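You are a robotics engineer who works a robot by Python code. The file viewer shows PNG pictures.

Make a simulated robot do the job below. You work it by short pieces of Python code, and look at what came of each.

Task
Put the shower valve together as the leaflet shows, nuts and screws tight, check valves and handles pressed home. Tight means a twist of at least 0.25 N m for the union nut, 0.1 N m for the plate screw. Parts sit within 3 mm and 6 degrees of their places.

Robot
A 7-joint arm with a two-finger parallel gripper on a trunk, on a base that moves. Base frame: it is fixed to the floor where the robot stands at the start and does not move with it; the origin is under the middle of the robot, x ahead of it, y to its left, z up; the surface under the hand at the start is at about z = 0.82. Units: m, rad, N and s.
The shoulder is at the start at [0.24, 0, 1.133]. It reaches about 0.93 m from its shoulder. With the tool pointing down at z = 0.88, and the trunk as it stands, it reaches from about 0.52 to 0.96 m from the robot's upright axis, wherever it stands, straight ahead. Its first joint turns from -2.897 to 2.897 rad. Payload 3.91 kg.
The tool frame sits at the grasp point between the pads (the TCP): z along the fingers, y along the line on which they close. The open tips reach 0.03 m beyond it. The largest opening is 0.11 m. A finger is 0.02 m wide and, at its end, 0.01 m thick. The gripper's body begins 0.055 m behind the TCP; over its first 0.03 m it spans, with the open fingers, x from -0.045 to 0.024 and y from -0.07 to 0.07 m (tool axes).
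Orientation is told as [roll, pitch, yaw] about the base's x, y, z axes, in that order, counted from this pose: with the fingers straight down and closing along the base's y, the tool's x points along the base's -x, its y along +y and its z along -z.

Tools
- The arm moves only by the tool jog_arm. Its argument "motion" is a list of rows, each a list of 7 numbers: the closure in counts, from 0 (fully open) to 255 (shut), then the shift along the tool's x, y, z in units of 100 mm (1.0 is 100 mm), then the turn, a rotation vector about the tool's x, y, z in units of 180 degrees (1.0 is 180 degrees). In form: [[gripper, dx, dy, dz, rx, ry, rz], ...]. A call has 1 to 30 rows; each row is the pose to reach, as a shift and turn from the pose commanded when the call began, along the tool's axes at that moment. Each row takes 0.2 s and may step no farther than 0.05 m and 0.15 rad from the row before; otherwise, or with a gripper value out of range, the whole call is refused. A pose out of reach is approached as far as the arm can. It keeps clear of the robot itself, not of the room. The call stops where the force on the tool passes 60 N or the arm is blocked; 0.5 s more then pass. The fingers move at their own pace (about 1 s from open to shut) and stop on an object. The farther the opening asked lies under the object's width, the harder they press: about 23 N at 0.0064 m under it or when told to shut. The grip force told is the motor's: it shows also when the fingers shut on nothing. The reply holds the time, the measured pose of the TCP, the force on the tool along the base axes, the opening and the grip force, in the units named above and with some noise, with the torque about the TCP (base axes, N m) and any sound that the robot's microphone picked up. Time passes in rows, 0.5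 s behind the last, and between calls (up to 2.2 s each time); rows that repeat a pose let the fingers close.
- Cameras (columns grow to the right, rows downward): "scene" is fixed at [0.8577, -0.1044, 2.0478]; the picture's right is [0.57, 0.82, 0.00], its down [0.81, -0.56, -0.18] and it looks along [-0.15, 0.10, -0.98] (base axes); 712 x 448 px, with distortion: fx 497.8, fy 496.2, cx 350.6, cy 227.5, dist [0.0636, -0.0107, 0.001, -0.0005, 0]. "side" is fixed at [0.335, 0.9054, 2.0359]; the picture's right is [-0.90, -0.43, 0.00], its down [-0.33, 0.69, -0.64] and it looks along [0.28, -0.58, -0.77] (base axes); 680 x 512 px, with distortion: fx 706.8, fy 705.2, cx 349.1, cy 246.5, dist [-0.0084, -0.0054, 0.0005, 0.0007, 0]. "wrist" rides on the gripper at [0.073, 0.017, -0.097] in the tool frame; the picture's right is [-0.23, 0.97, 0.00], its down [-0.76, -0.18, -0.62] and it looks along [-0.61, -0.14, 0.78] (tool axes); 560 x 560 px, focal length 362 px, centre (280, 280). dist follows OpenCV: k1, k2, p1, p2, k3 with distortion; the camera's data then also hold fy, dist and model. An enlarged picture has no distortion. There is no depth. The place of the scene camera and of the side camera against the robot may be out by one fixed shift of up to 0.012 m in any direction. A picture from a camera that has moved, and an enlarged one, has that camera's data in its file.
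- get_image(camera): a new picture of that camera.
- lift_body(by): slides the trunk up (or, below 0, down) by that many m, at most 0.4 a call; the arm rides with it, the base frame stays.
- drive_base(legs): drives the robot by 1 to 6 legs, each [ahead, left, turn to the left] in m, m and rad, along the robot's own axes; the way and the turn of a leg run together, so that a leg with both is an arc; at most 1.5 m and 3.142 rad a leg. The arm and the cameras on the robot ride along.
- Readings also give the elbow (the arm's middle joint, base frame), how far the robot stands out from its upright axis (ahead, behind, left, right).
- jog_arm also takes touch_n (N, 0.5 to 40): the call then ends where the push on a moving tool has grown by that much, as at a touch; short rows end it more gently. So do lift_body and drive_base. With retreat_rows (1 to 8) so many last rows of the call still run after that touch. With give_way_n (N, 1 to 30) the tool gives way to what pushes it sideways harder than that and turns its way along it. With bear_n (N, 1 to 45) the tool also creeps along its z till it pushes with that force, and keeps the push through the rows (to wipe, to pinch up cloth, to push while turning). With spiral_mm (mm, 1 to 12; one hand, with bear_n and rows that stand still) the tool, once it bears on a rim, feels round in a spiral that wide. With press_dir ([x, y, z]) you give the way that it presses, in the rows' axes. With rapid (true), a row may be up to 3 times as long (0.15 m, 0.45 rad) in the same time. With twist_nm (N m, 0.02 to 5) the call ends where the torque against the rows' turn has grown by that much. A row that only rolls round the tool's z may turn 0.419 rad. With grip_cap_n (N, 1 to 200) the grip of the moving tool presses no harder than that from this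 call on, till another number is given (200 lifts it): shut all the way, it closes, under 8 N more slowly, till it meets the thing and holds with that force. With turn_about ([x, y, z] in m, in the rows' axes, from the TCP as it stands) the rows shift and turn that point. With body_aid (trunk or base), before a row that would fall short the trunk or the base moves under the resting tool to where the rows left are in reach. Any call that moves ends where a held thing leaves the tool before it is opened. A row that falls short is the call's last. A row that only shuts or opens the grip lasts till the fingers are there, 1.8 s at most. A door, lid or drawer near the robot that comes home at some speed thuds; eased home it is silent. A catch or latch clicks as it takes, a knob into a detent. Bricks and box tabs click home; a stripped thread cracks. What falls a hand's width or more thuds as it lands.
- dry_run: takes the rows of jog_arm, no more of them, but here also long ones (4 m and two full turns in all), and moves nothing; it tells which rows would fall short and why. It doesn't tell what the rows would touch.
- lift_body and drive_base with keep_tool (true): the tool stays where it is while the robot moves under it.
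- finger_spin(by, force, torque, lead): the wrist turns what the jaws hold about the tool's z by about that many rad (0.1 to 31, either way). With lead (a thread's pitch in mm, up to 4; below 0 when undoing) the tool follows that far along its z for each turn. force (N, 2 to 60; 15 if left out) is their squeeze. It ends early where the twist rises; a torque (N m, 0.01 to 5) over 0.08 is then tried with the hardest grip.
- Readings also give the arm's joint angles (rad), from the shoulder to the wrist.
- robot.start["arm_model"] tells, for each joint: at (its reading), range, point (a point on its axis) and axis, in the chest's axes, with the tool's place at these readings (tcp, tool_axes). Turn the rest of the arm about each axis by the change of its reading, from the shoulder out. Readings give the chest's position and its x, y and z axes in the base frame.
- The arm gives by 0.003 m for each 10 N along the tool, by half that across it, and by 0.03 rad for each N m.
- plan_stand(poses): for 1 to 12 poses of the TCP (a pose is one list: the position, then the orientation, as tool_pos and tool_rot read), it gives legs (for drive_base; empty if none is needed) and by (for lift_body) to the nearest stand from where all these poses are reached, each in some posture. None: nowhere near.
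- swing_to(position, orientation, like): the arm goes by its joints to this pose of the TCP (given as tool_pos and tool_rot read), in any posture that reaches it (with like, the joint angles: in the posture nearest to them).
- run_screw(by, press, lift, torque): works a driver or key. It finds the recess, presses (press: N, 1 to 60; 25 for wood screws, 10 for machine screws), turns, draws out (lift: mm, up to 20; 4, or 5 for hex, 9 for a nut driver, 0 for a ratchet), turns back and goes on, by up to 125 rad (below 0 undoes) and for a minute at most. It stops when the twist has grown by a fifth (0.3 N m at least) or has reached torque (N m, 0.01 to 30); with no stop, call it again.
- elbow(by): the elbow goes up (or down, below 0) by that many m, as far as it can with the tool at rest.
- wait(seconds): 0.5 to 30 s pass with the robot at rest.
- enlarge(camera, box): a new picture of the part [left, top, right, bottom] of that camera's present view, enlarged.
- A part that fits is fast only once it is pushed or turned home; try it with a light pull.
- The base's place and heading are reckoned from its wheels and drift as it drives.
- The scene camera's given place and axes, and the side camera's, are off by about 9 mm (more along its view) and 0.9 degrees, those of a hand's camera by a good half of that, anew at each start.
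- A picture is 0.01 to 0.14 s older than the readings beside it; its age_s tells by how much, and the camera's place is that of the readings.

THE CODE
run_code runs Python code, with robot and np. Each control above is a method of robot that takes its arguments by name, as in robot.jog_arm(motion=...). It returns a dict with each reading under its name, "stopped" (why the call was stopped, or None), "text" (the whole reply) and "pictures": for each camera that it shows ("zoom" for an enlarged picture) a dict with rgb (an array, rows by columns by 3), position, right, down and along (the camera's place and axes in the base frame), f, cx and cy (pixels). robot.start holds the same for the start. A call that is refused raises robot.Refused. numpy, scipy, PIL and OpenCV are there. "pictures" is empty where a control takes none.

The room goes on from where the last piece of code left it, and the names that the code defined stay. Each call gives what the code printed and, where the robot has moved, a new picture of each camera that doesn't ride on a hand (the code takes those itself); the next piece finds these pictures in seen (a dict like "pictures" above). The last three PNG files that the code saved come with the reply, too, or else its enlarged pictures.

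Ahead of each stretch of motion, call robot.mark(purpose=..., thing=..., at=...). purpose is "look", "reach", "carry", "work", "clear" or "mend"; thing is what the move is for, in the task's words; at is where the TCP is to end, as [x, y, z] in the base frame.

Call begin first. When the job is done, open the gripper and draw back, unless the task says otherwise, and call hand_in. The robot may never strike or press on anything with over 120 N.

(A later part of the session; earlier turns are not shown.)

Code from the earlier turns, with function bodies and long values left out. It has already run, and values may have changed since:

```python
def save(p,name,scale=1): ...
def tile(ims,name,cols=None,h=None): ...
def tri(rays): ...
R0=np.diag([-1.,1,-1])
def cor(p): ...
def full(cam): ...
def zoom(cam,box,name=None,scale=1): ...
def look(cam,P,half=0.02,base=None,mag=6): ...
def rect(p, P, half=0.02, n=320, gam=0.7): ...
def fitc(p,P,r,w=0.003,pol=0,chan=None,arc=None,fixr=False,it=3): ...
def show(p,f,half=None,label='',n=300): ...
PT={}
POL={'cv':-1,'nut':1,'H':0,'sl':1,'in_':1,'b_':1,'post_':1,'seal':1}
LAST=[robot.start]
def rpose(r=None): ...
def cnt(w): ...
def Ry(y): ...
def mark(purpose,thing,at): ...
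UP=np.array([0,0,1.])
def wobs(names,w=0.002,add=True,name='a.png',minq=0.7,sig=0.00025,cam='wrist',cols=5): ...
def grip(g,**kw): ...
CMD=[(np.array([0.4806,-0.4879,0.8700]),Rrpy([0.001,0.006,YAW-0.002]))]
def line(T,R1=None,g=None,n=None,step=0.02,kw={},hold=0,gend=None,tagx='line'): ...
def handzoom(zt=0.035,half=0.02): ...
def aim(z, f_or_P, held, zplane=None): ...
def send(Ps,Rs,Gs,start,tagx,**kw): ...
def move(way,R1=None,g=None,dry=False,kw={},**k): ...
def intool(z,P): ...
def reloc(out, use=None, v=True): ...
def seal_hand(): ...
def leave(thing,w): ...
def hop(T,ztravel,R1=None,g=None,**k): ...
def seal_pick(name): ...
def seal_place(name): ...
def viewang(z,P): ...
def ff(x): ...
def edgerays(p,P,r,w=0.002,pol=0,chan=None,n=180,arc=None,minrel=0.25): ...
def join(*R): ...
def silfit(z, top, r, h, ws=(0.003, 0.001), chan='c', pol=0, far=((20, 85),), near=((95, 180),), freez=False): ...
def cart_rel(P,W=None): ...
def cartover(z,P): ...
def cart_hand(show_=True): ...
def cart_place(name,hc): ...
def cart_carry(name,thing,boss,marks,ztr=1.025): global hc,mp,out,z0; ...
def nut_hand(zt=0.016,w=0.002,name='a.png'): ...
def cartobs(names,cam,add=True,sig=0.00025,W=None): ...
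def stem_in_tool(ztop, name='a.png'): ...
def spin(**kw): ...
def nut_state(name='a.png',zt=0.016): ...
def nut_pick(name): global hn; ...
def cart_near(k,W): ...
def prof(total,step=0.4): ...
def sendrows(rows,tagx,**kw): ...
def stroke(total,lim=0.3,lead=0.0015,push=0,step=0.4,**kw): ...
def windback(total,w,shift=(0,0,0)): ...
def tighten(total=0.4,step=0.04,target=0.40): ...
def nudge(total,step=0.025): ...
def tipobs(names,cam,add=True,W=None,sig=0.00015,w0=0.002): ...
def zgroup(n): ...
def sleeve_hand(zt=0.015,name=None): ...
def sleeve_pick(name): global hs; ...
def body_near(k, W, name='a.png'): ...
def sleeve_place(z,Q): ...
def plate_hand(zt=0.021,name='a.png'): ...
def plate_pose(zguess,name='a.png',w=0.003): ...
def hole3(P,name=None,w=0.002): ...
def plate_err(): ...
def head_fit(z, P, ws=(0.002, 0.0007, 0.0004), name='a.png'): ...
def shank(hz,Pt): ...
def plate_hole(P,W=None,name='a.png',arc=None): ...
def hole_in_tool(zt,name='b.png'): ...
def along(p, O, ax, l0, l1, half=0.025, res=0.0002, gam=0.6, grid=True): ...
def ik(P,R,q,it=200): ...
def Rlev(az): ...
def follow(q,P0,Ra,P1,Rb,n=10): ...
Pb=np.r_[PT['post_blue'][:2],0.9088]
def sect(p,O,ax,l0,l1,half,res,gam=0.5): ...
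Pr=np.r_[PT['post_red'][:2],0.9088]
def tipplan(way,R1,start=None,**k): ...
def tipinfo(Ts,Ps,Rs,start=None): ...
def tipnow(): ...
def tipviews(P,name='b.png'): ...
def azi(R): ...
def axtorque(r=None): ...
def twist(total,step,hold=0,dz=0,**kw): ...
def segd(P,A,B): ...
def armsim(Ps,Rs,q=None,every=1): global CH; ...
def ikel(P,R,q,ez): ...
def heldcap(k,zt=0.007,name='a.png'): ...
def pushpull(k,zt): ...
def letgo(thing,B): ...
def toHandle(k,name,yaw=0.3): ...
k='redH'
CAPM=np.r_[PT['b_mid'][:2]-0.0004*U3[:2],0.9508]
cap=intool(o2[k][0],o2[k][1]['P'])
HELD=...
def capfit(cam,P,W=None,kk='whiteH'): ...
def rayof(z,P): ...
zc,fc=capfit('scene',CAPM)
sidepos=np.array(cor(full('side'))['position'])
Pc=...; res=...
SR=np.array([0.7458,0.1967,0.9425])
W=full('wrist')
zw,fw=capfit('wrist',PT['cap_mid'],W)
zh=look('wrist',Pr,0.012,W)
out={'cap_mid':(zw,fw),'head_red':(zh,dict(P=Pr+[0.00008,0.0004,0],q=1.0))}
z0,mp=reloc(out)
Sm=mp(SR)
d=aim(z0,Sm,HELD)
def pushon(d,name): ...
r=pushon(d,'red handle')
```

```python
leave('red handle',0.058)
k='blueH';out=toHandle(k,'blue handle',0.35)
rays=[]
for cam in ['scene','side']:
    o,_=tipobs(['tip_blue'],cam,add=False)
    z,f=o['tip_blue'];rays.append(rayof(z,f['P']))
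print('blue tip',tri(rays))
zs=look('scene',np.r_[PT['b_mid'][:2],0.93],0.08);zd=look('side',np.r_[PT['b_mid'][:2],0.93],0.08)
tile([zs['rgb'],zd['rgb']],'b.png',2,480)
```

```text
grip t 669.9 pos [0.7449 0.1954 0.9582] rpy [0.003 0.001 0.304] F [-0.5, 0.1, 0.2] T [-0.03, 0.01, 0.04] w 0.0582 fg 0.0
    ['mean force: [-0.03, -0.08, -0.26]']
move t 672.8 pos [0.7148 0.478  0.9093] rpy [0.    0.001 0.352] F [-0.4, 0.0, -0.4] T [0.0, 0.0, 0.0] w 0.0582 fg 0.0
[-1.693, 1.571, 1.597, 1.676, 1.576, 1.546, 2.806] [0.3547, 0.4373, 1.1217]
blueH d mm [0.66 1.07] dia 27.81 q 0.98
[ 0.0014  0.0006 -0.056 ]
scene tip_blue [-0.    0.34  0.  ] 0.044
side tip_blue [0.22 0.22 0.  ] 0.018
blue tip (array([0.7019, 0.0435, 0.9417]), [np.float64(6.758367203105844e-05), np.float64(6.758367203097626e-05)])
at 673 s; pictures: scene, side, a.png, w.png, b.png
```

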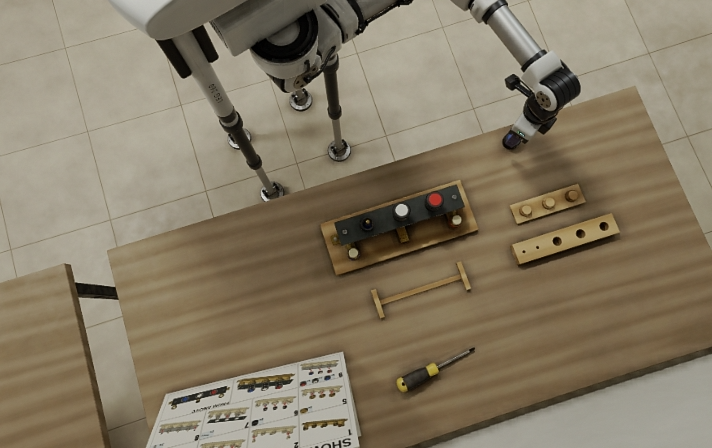

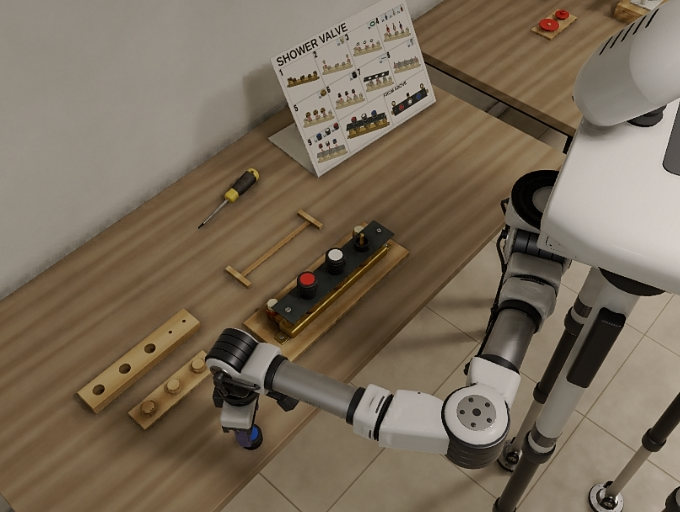

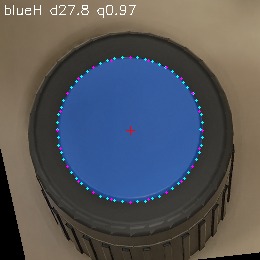

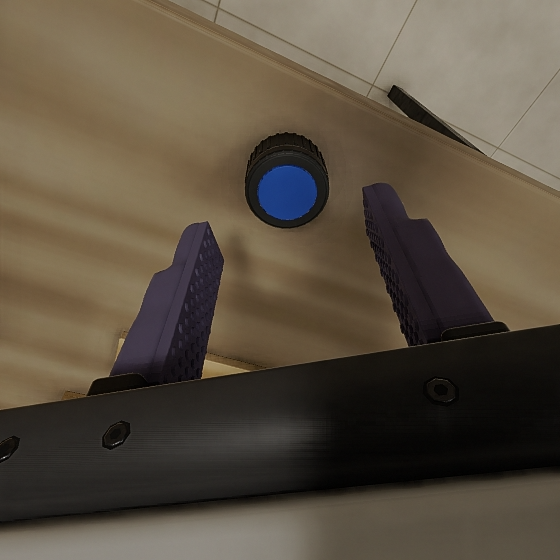

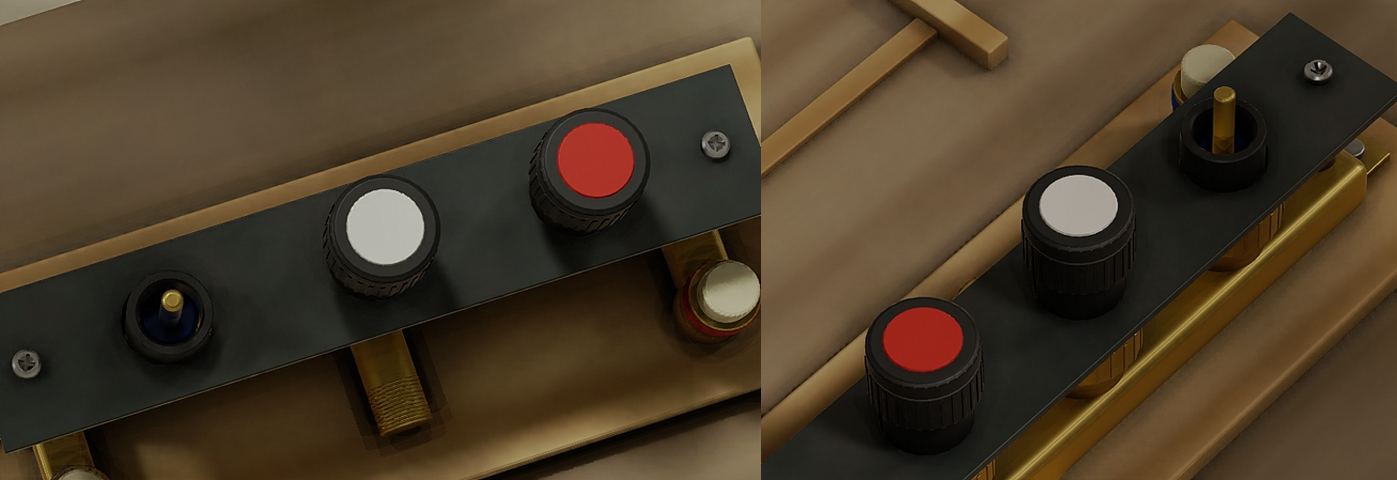

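```python
SB=np.array([0.7019,0.0435,0.9425])
line(CMD[0][0]+aim(*out[k],[0,0,0.007]),step=0.014,gend=255)
W,o2=wobs([k],w=0.003,add=False,name=None);cap=intool(o2[k][0],o2[k][1]['P']);print('cap',cap)
if abs(LAST[0]['gripper_width']-0.0391)<0.002:
    mark('carry','blue handle',np.r_[SB[:2],0.957])
    hop(np.r_[SB[:2],0.993],1.012,Ry(0.35),rad=0.06)
    print(LAST[0]['joint angles'],LAST[0]['elbow'])
    W=full('wrist')
    Pt,f=heldcap(k,cap[2],'b.png');HELD=np.r_[Pt[:2],cap[2]+0.0263]
    zw,fw=capfit('wrist',PT['cap_mid'],W);print('wrist',np.round((fw['P']-PT['cap_mid'])*1000,2),fw['r']*2000,fw['q'])
    zh=look('wrist',Pb,0.012,W);Ph_,eh=head_fit(zh,Pb,name='c.png');print('head',np.round((Ph_-Pb)*1000,2),eh)
    tile([show(zw,fw,None,'cap',400),rect(zh,Pb,0.008,400,0.8),W['rgb']],'a.png',3,400)
```

```text
line t 675.5 pos [0.7166 0.479  0.8557] rpy [ 0.002 -0.001  0.352] F [0.4, 0.1, 0.9] T [0.01, 0.01, 0.05] w 0.0388 fg 22.7
blueH d mm [1.49 1.32] dia 28.16 q 0.89
cap [-0.0002  0.0001  0.0084]
move t 679.2 pos [0.7011 0.0433 0.9919] rpy [ 0.002 -0.001  0.352] F [0.4, -0.1, -0.2] T [0.01, -0.01, 0.0] w 0.0388 fg 22.7
[-1.115, 1.824, 1.445, 2.342, 1.304, 1.487, 1.555] [0.5471, 0.3706, 1.2195]
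cap in tool mm [-0.25  0.09  8.44] dia 28.16 q 0.85
wrist [-0.2  -0.05  0.  ] 28.294495108062907 0.9
head [ 0.36 -0.94  0.  ] 0.000102879586767495
at 679 s; pictures: scene, side, b.png, c.png, a.png
```

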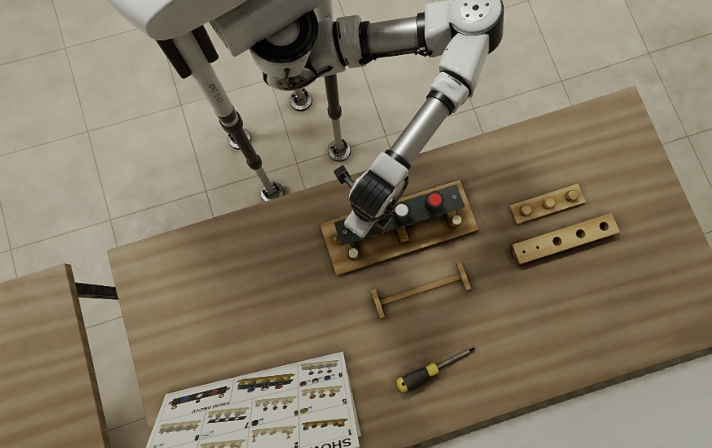

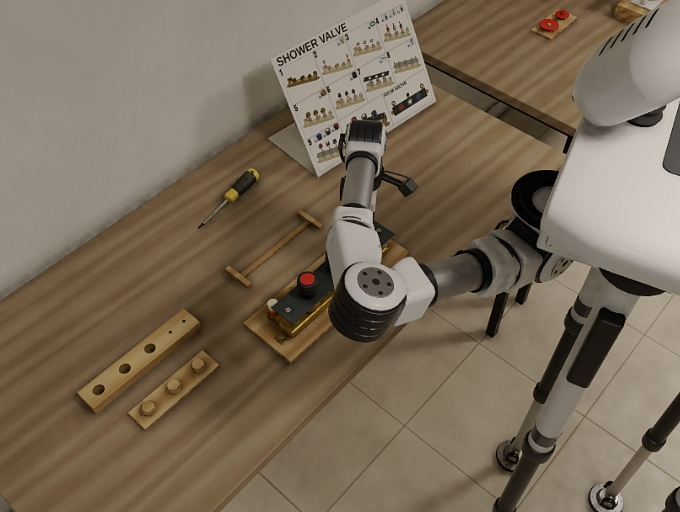

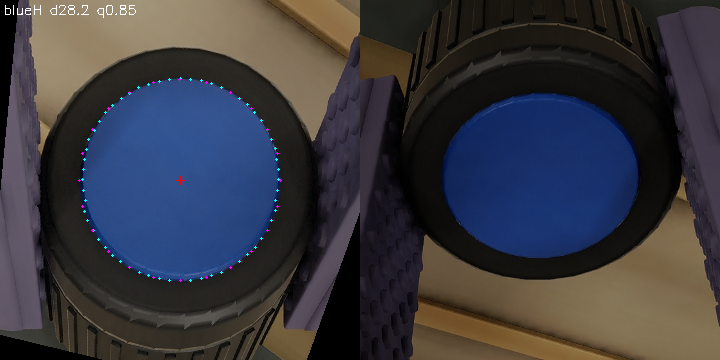

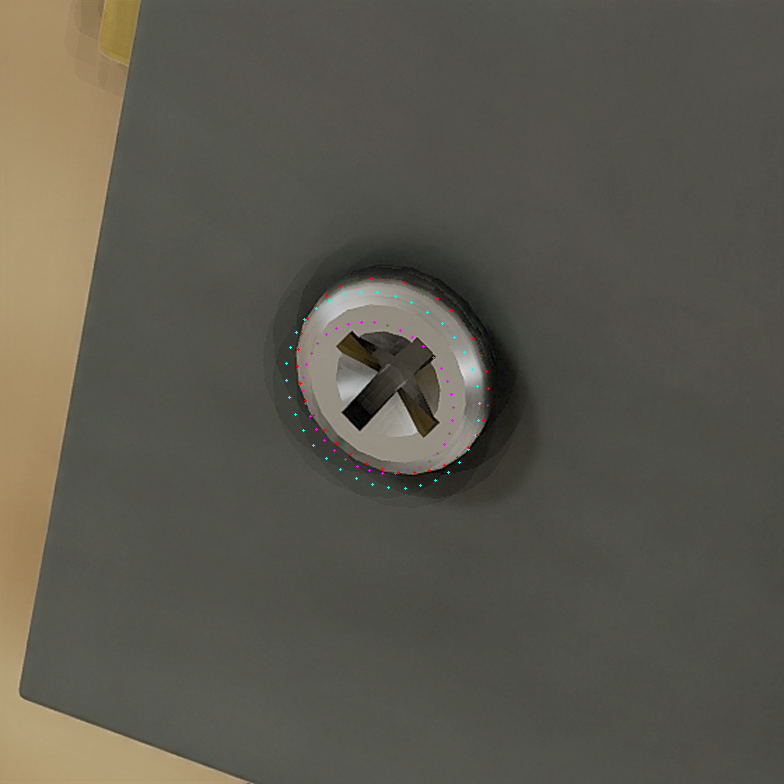

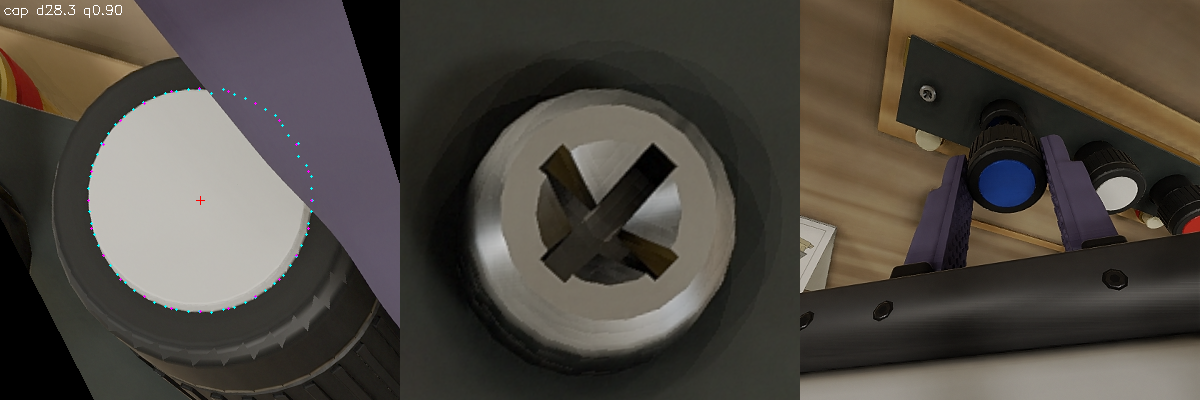

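```python
Pt,f=heldcap(k,0.0071,None) if False else (None,None)
z=handzoom(0.0071,0.03);f=fitc(z,R0@np.array([0,0,0.0071]),0.0139,w=0.003,pol=POL[zgroup(k)]);Pt=R0.T@f['P'];print(Pt,f['r']*2000)
HELD=np.r_[Pt[:2],0.0334]
fw['q']=0.95
out={'cap_mid':(zw,fw),'head_blue':(zh,dict(P=Pb+[-0.00048,-0.00036,0],q=1.0))}
z0,mp=reloc(out);Sm=mp(SB);d=aim(z0,Sm,HELD);print(intool(z0,Sm),d)
line(CMD[0][0]+d+UP*0.003,step=0.007)
W=full('wrist')
zw,fw=capfit('wrist',PT['cap_mid'],W);print('wrist',np.round((fw['P']-PT['cap_mid'])*1000,2),fw['r']*2000,fw['q'])
zh=look('wrist',Pb,0.012,W)
tile([show(zw,fw,None,'cap',400),rect(zh,Pb,0.008,400,0.8),W['rgb']],'a.png',3,400)
```

```text
[0.0007 0.0003 0.0071] 27.795334429759755
reloc ['cap_mid', 'head_blue'] [-0.54 -0.29  0.38 -0.93] max res 0.1
[-0.0013 -0.0002  0.0497] [ 0.002   0.0003 -0.0163]
line t 680.0 pos [0.703  0.0432 0.9785] rpy [0.003 0.    0.351] F [0.0, 0.5, -0.3] T [0.0, -0.01, 0.0] w 0.0388 fg 22.5
wrist [-0.08 -0.62  0.  ] 28.156599733097234 0.8833333333333333
at 680 s; pictures: scene, side, a.png
```

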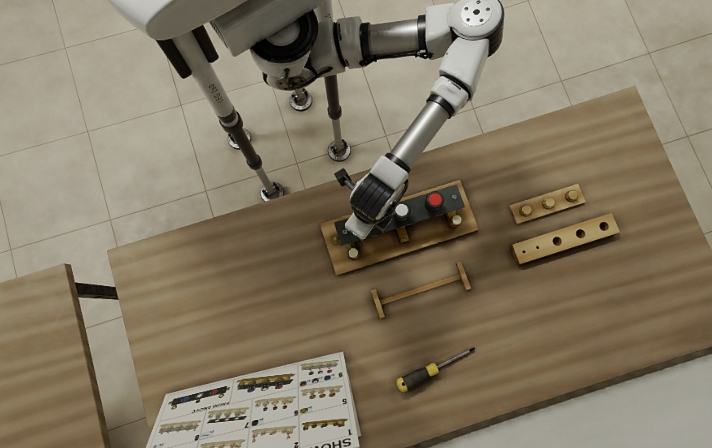

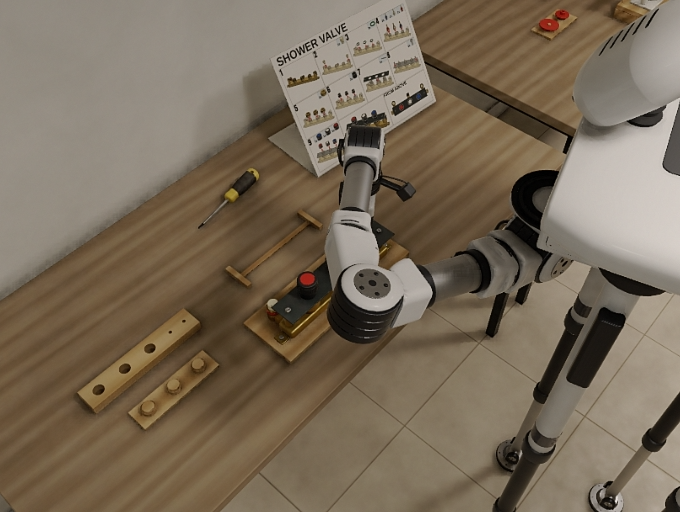

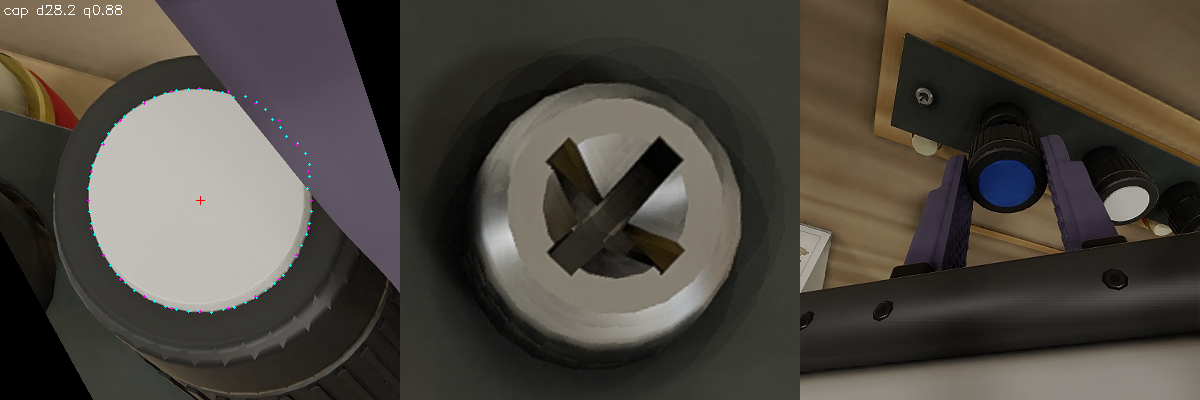

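```python
fw['q']=0.95
out={'cap_mid':(zw,fw),'head_blue':(zh,dict(P=Pb+[-0.00024,-0.0006,0],q=1.0))}
z0,mp=reloc(out);Sm=mp(SB);d=aim(z0,Sm,HELD);print(d)
assert np.linalg.norm(d[:2])<0.002
r=pushon(d,'blue handle')
if 'snap' in r['text']: B=pushpull(k,0.0071)
save(full('wrist'),'w.png')
```

```text
reloc ['cap_mid', 'head_blue'] [-0.18 -0.62  0.02 -1.01] max res 0.1
[-0.0004  0.0008 -0.0031]
down t 682.9 pos [0.702  0.0441 0.9581] rpy [0.005 0.    0.351] F [-1.9, -0.6, -1.2] T [0.0, 0.04, 0.04] w 0.0388 fg 22.5
    ['heard: snap', "stopped in row 12: the force on the tool changed by as much as was asked; the commanded pose now lies on the row's line, as far along as the tool got"]
bottom z 0.9247351660085588
press t 683.7 pos [0.7019 0.0441 0.9581] rpy [0.003 0.    0.351] F [-2.5, -1.9, 8.2] T [-0.02, 0.09, -0.02] w 0.0388 fg 22.3
    ['mean force: [-1.87, -1.66, 7.45]']
pull t 684.8 pos [0.702  0.0441 0.9581] rpy [0.003 0.    0.351] F [-2.7, -3.8, -5.6] T [-0.01, -0.02, 0.0] w 0.0388 fg 22.9
    ['mean force: [-2.61, -2.63, -5.65]']
z start/press/pull 0.9581351660085587 0.9581351660085587 0.9581351660085587
cap in tool mm [0.7  0.23 7.1 ] dia 27.8 q 0.85
at 685 s; pictures: scene, side, b.png, w.png
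```

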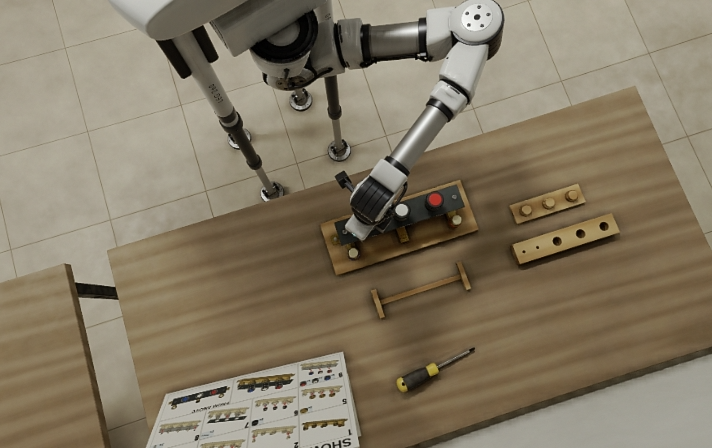

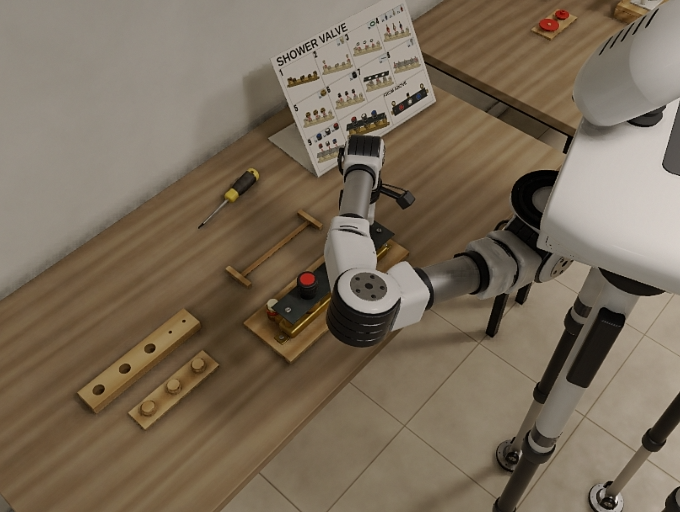

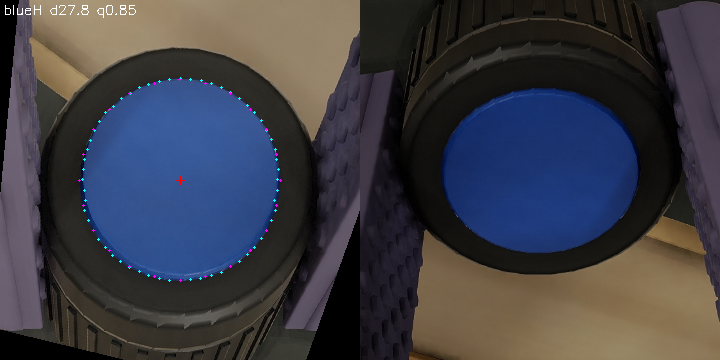

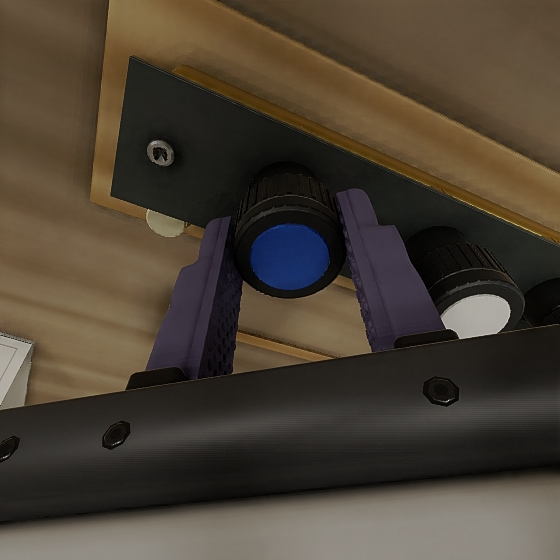

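```python
End=np.array([0.66,0.36,1.09])
mark('clear','blue handle',End);grip(cnt(0.06))
p0=CMD[0][0]
move([np.r_[p0[:2],1.06],End],Ry(0.35),0,rad=0.05,acc=0.014,gspan=(0.25,0.7))
C=np.r_[PT['b_mid'][:2],0.91]
zs=look('scene',C,0.11);zd=look('side',C,0.11)
tile([zs['rgb'],zd['rgb']],'b.png',2,560)
for nm,kk,S in [('blue','blueH',SB),('white','whiteH',PT['cap_mid']),('red','redH',SR)]:
    P=np.r_[S[:2],0.9508];rays=[]
    for cam in ['scene','side']:
        z,f=capfit(cam,P,None,kk);rays.append(rayof(z,f['P']))
    Q,res=tri(rays);print(nm,np.round(Q,4),np.round((Q-P)*1000,2),np.round(res[0]*1000,2))
zl=zoom('side',[300,85,420,175]);zl2=zoom('side',[265,0,445,135])
tile([zl['rgb'],zl2['rgb']],'c.png',2,560)
```

```text
grip t 686.0 pos [0.702  0.044  0.9581] rpy [0.005 0.    0.351] F [0.9, -0.6, 0.2] T [0.01, -0.01, 0.01] w 0.06 fg 0.1
    ['mean force: [0.0, 0.36, 0.04]']
move t 688.9 pos [0.6584 0.3586 1.0918] rpy [ 0.001 -0.003  0.35 ] F [-0.2, -0.5, 0.6] T [0.04, 0.02, 0.02] w 0.1093 fg 0.1
blue [0.7017 0.0434 0.9514] [-0.24 -0.12  0.6 ] 0.12
white [0.7229 0.1197 0.9514] [-0.65 -0.47  0.57] 0.66
red [0.746  0.1973 0.9506] [ 0.17  0.57 -0.22] 0.86
at 689 s; pictures: scene, side, b.png, c.png
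```

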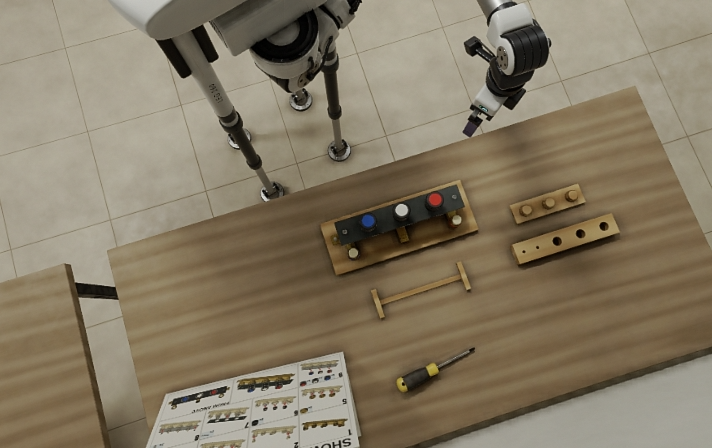

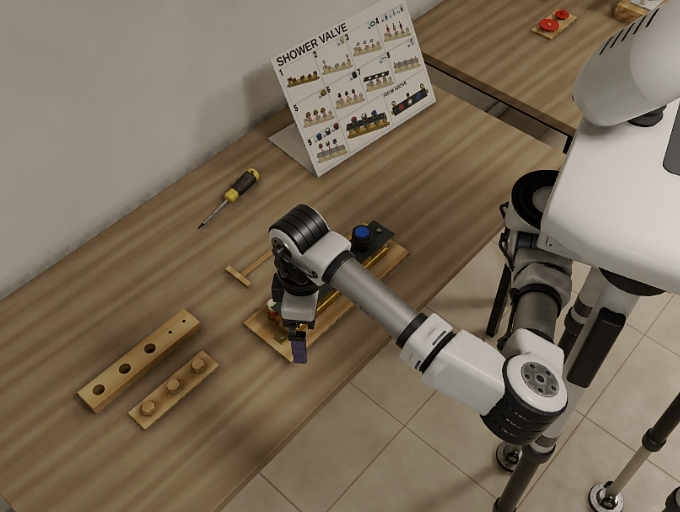

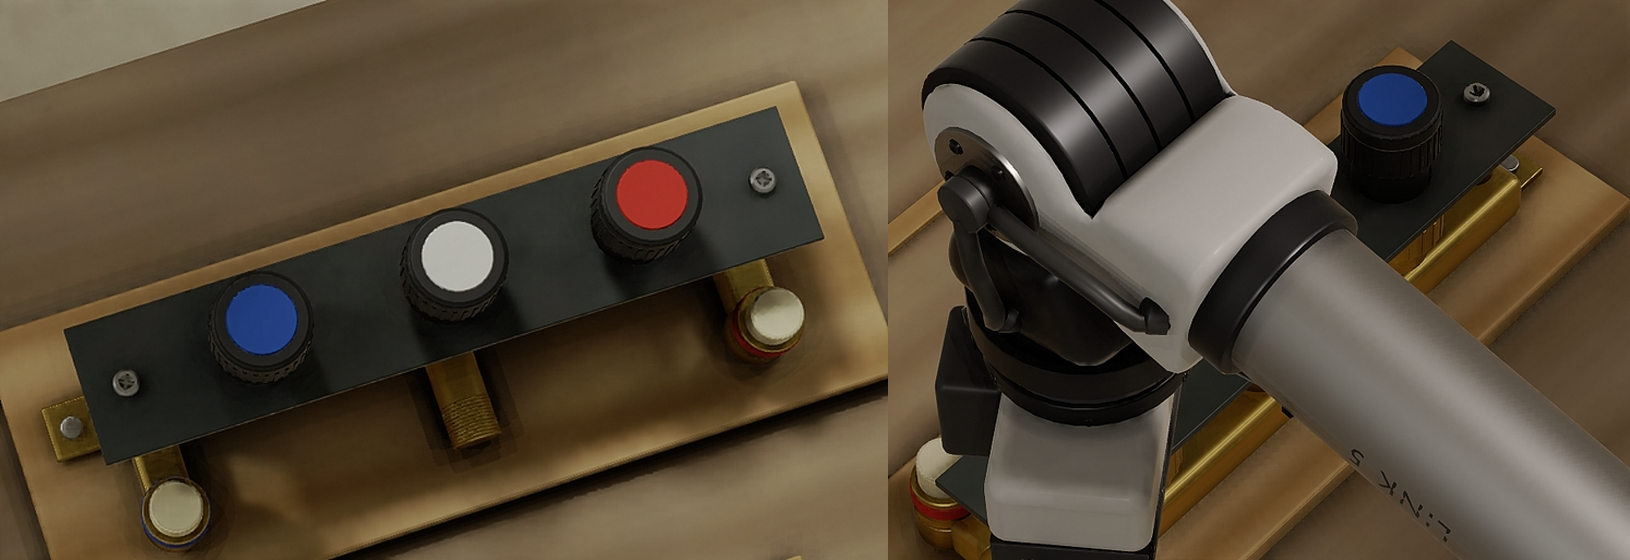

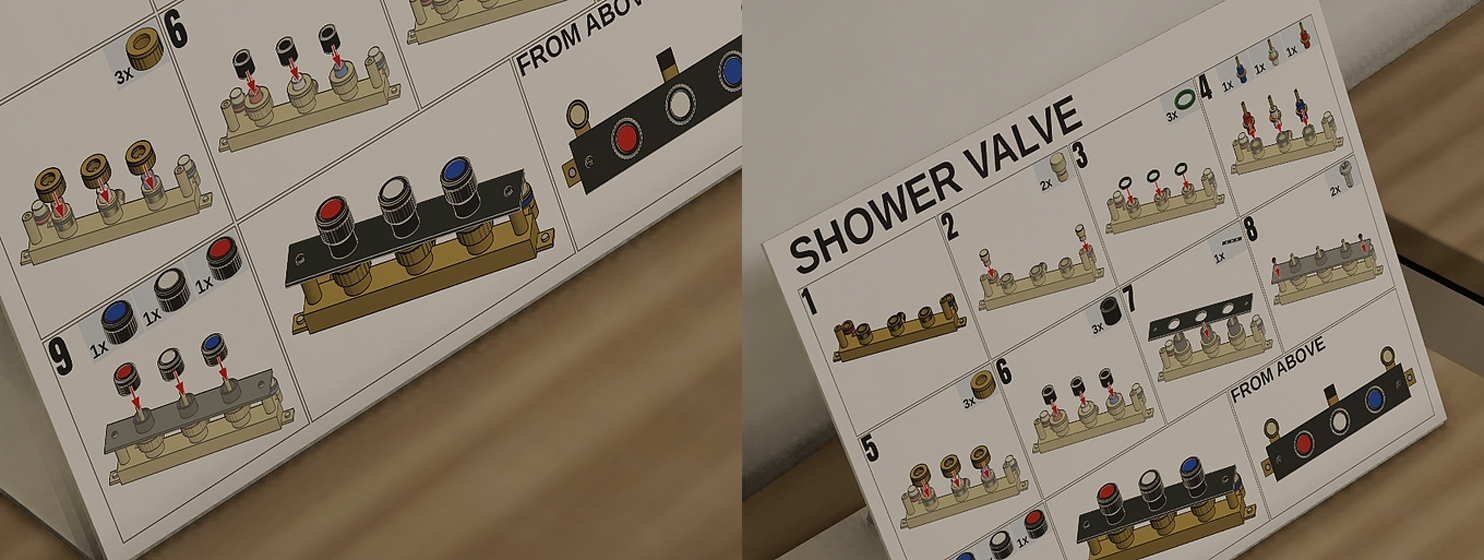

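Request:
hand_in()

```text
Handed in.
```

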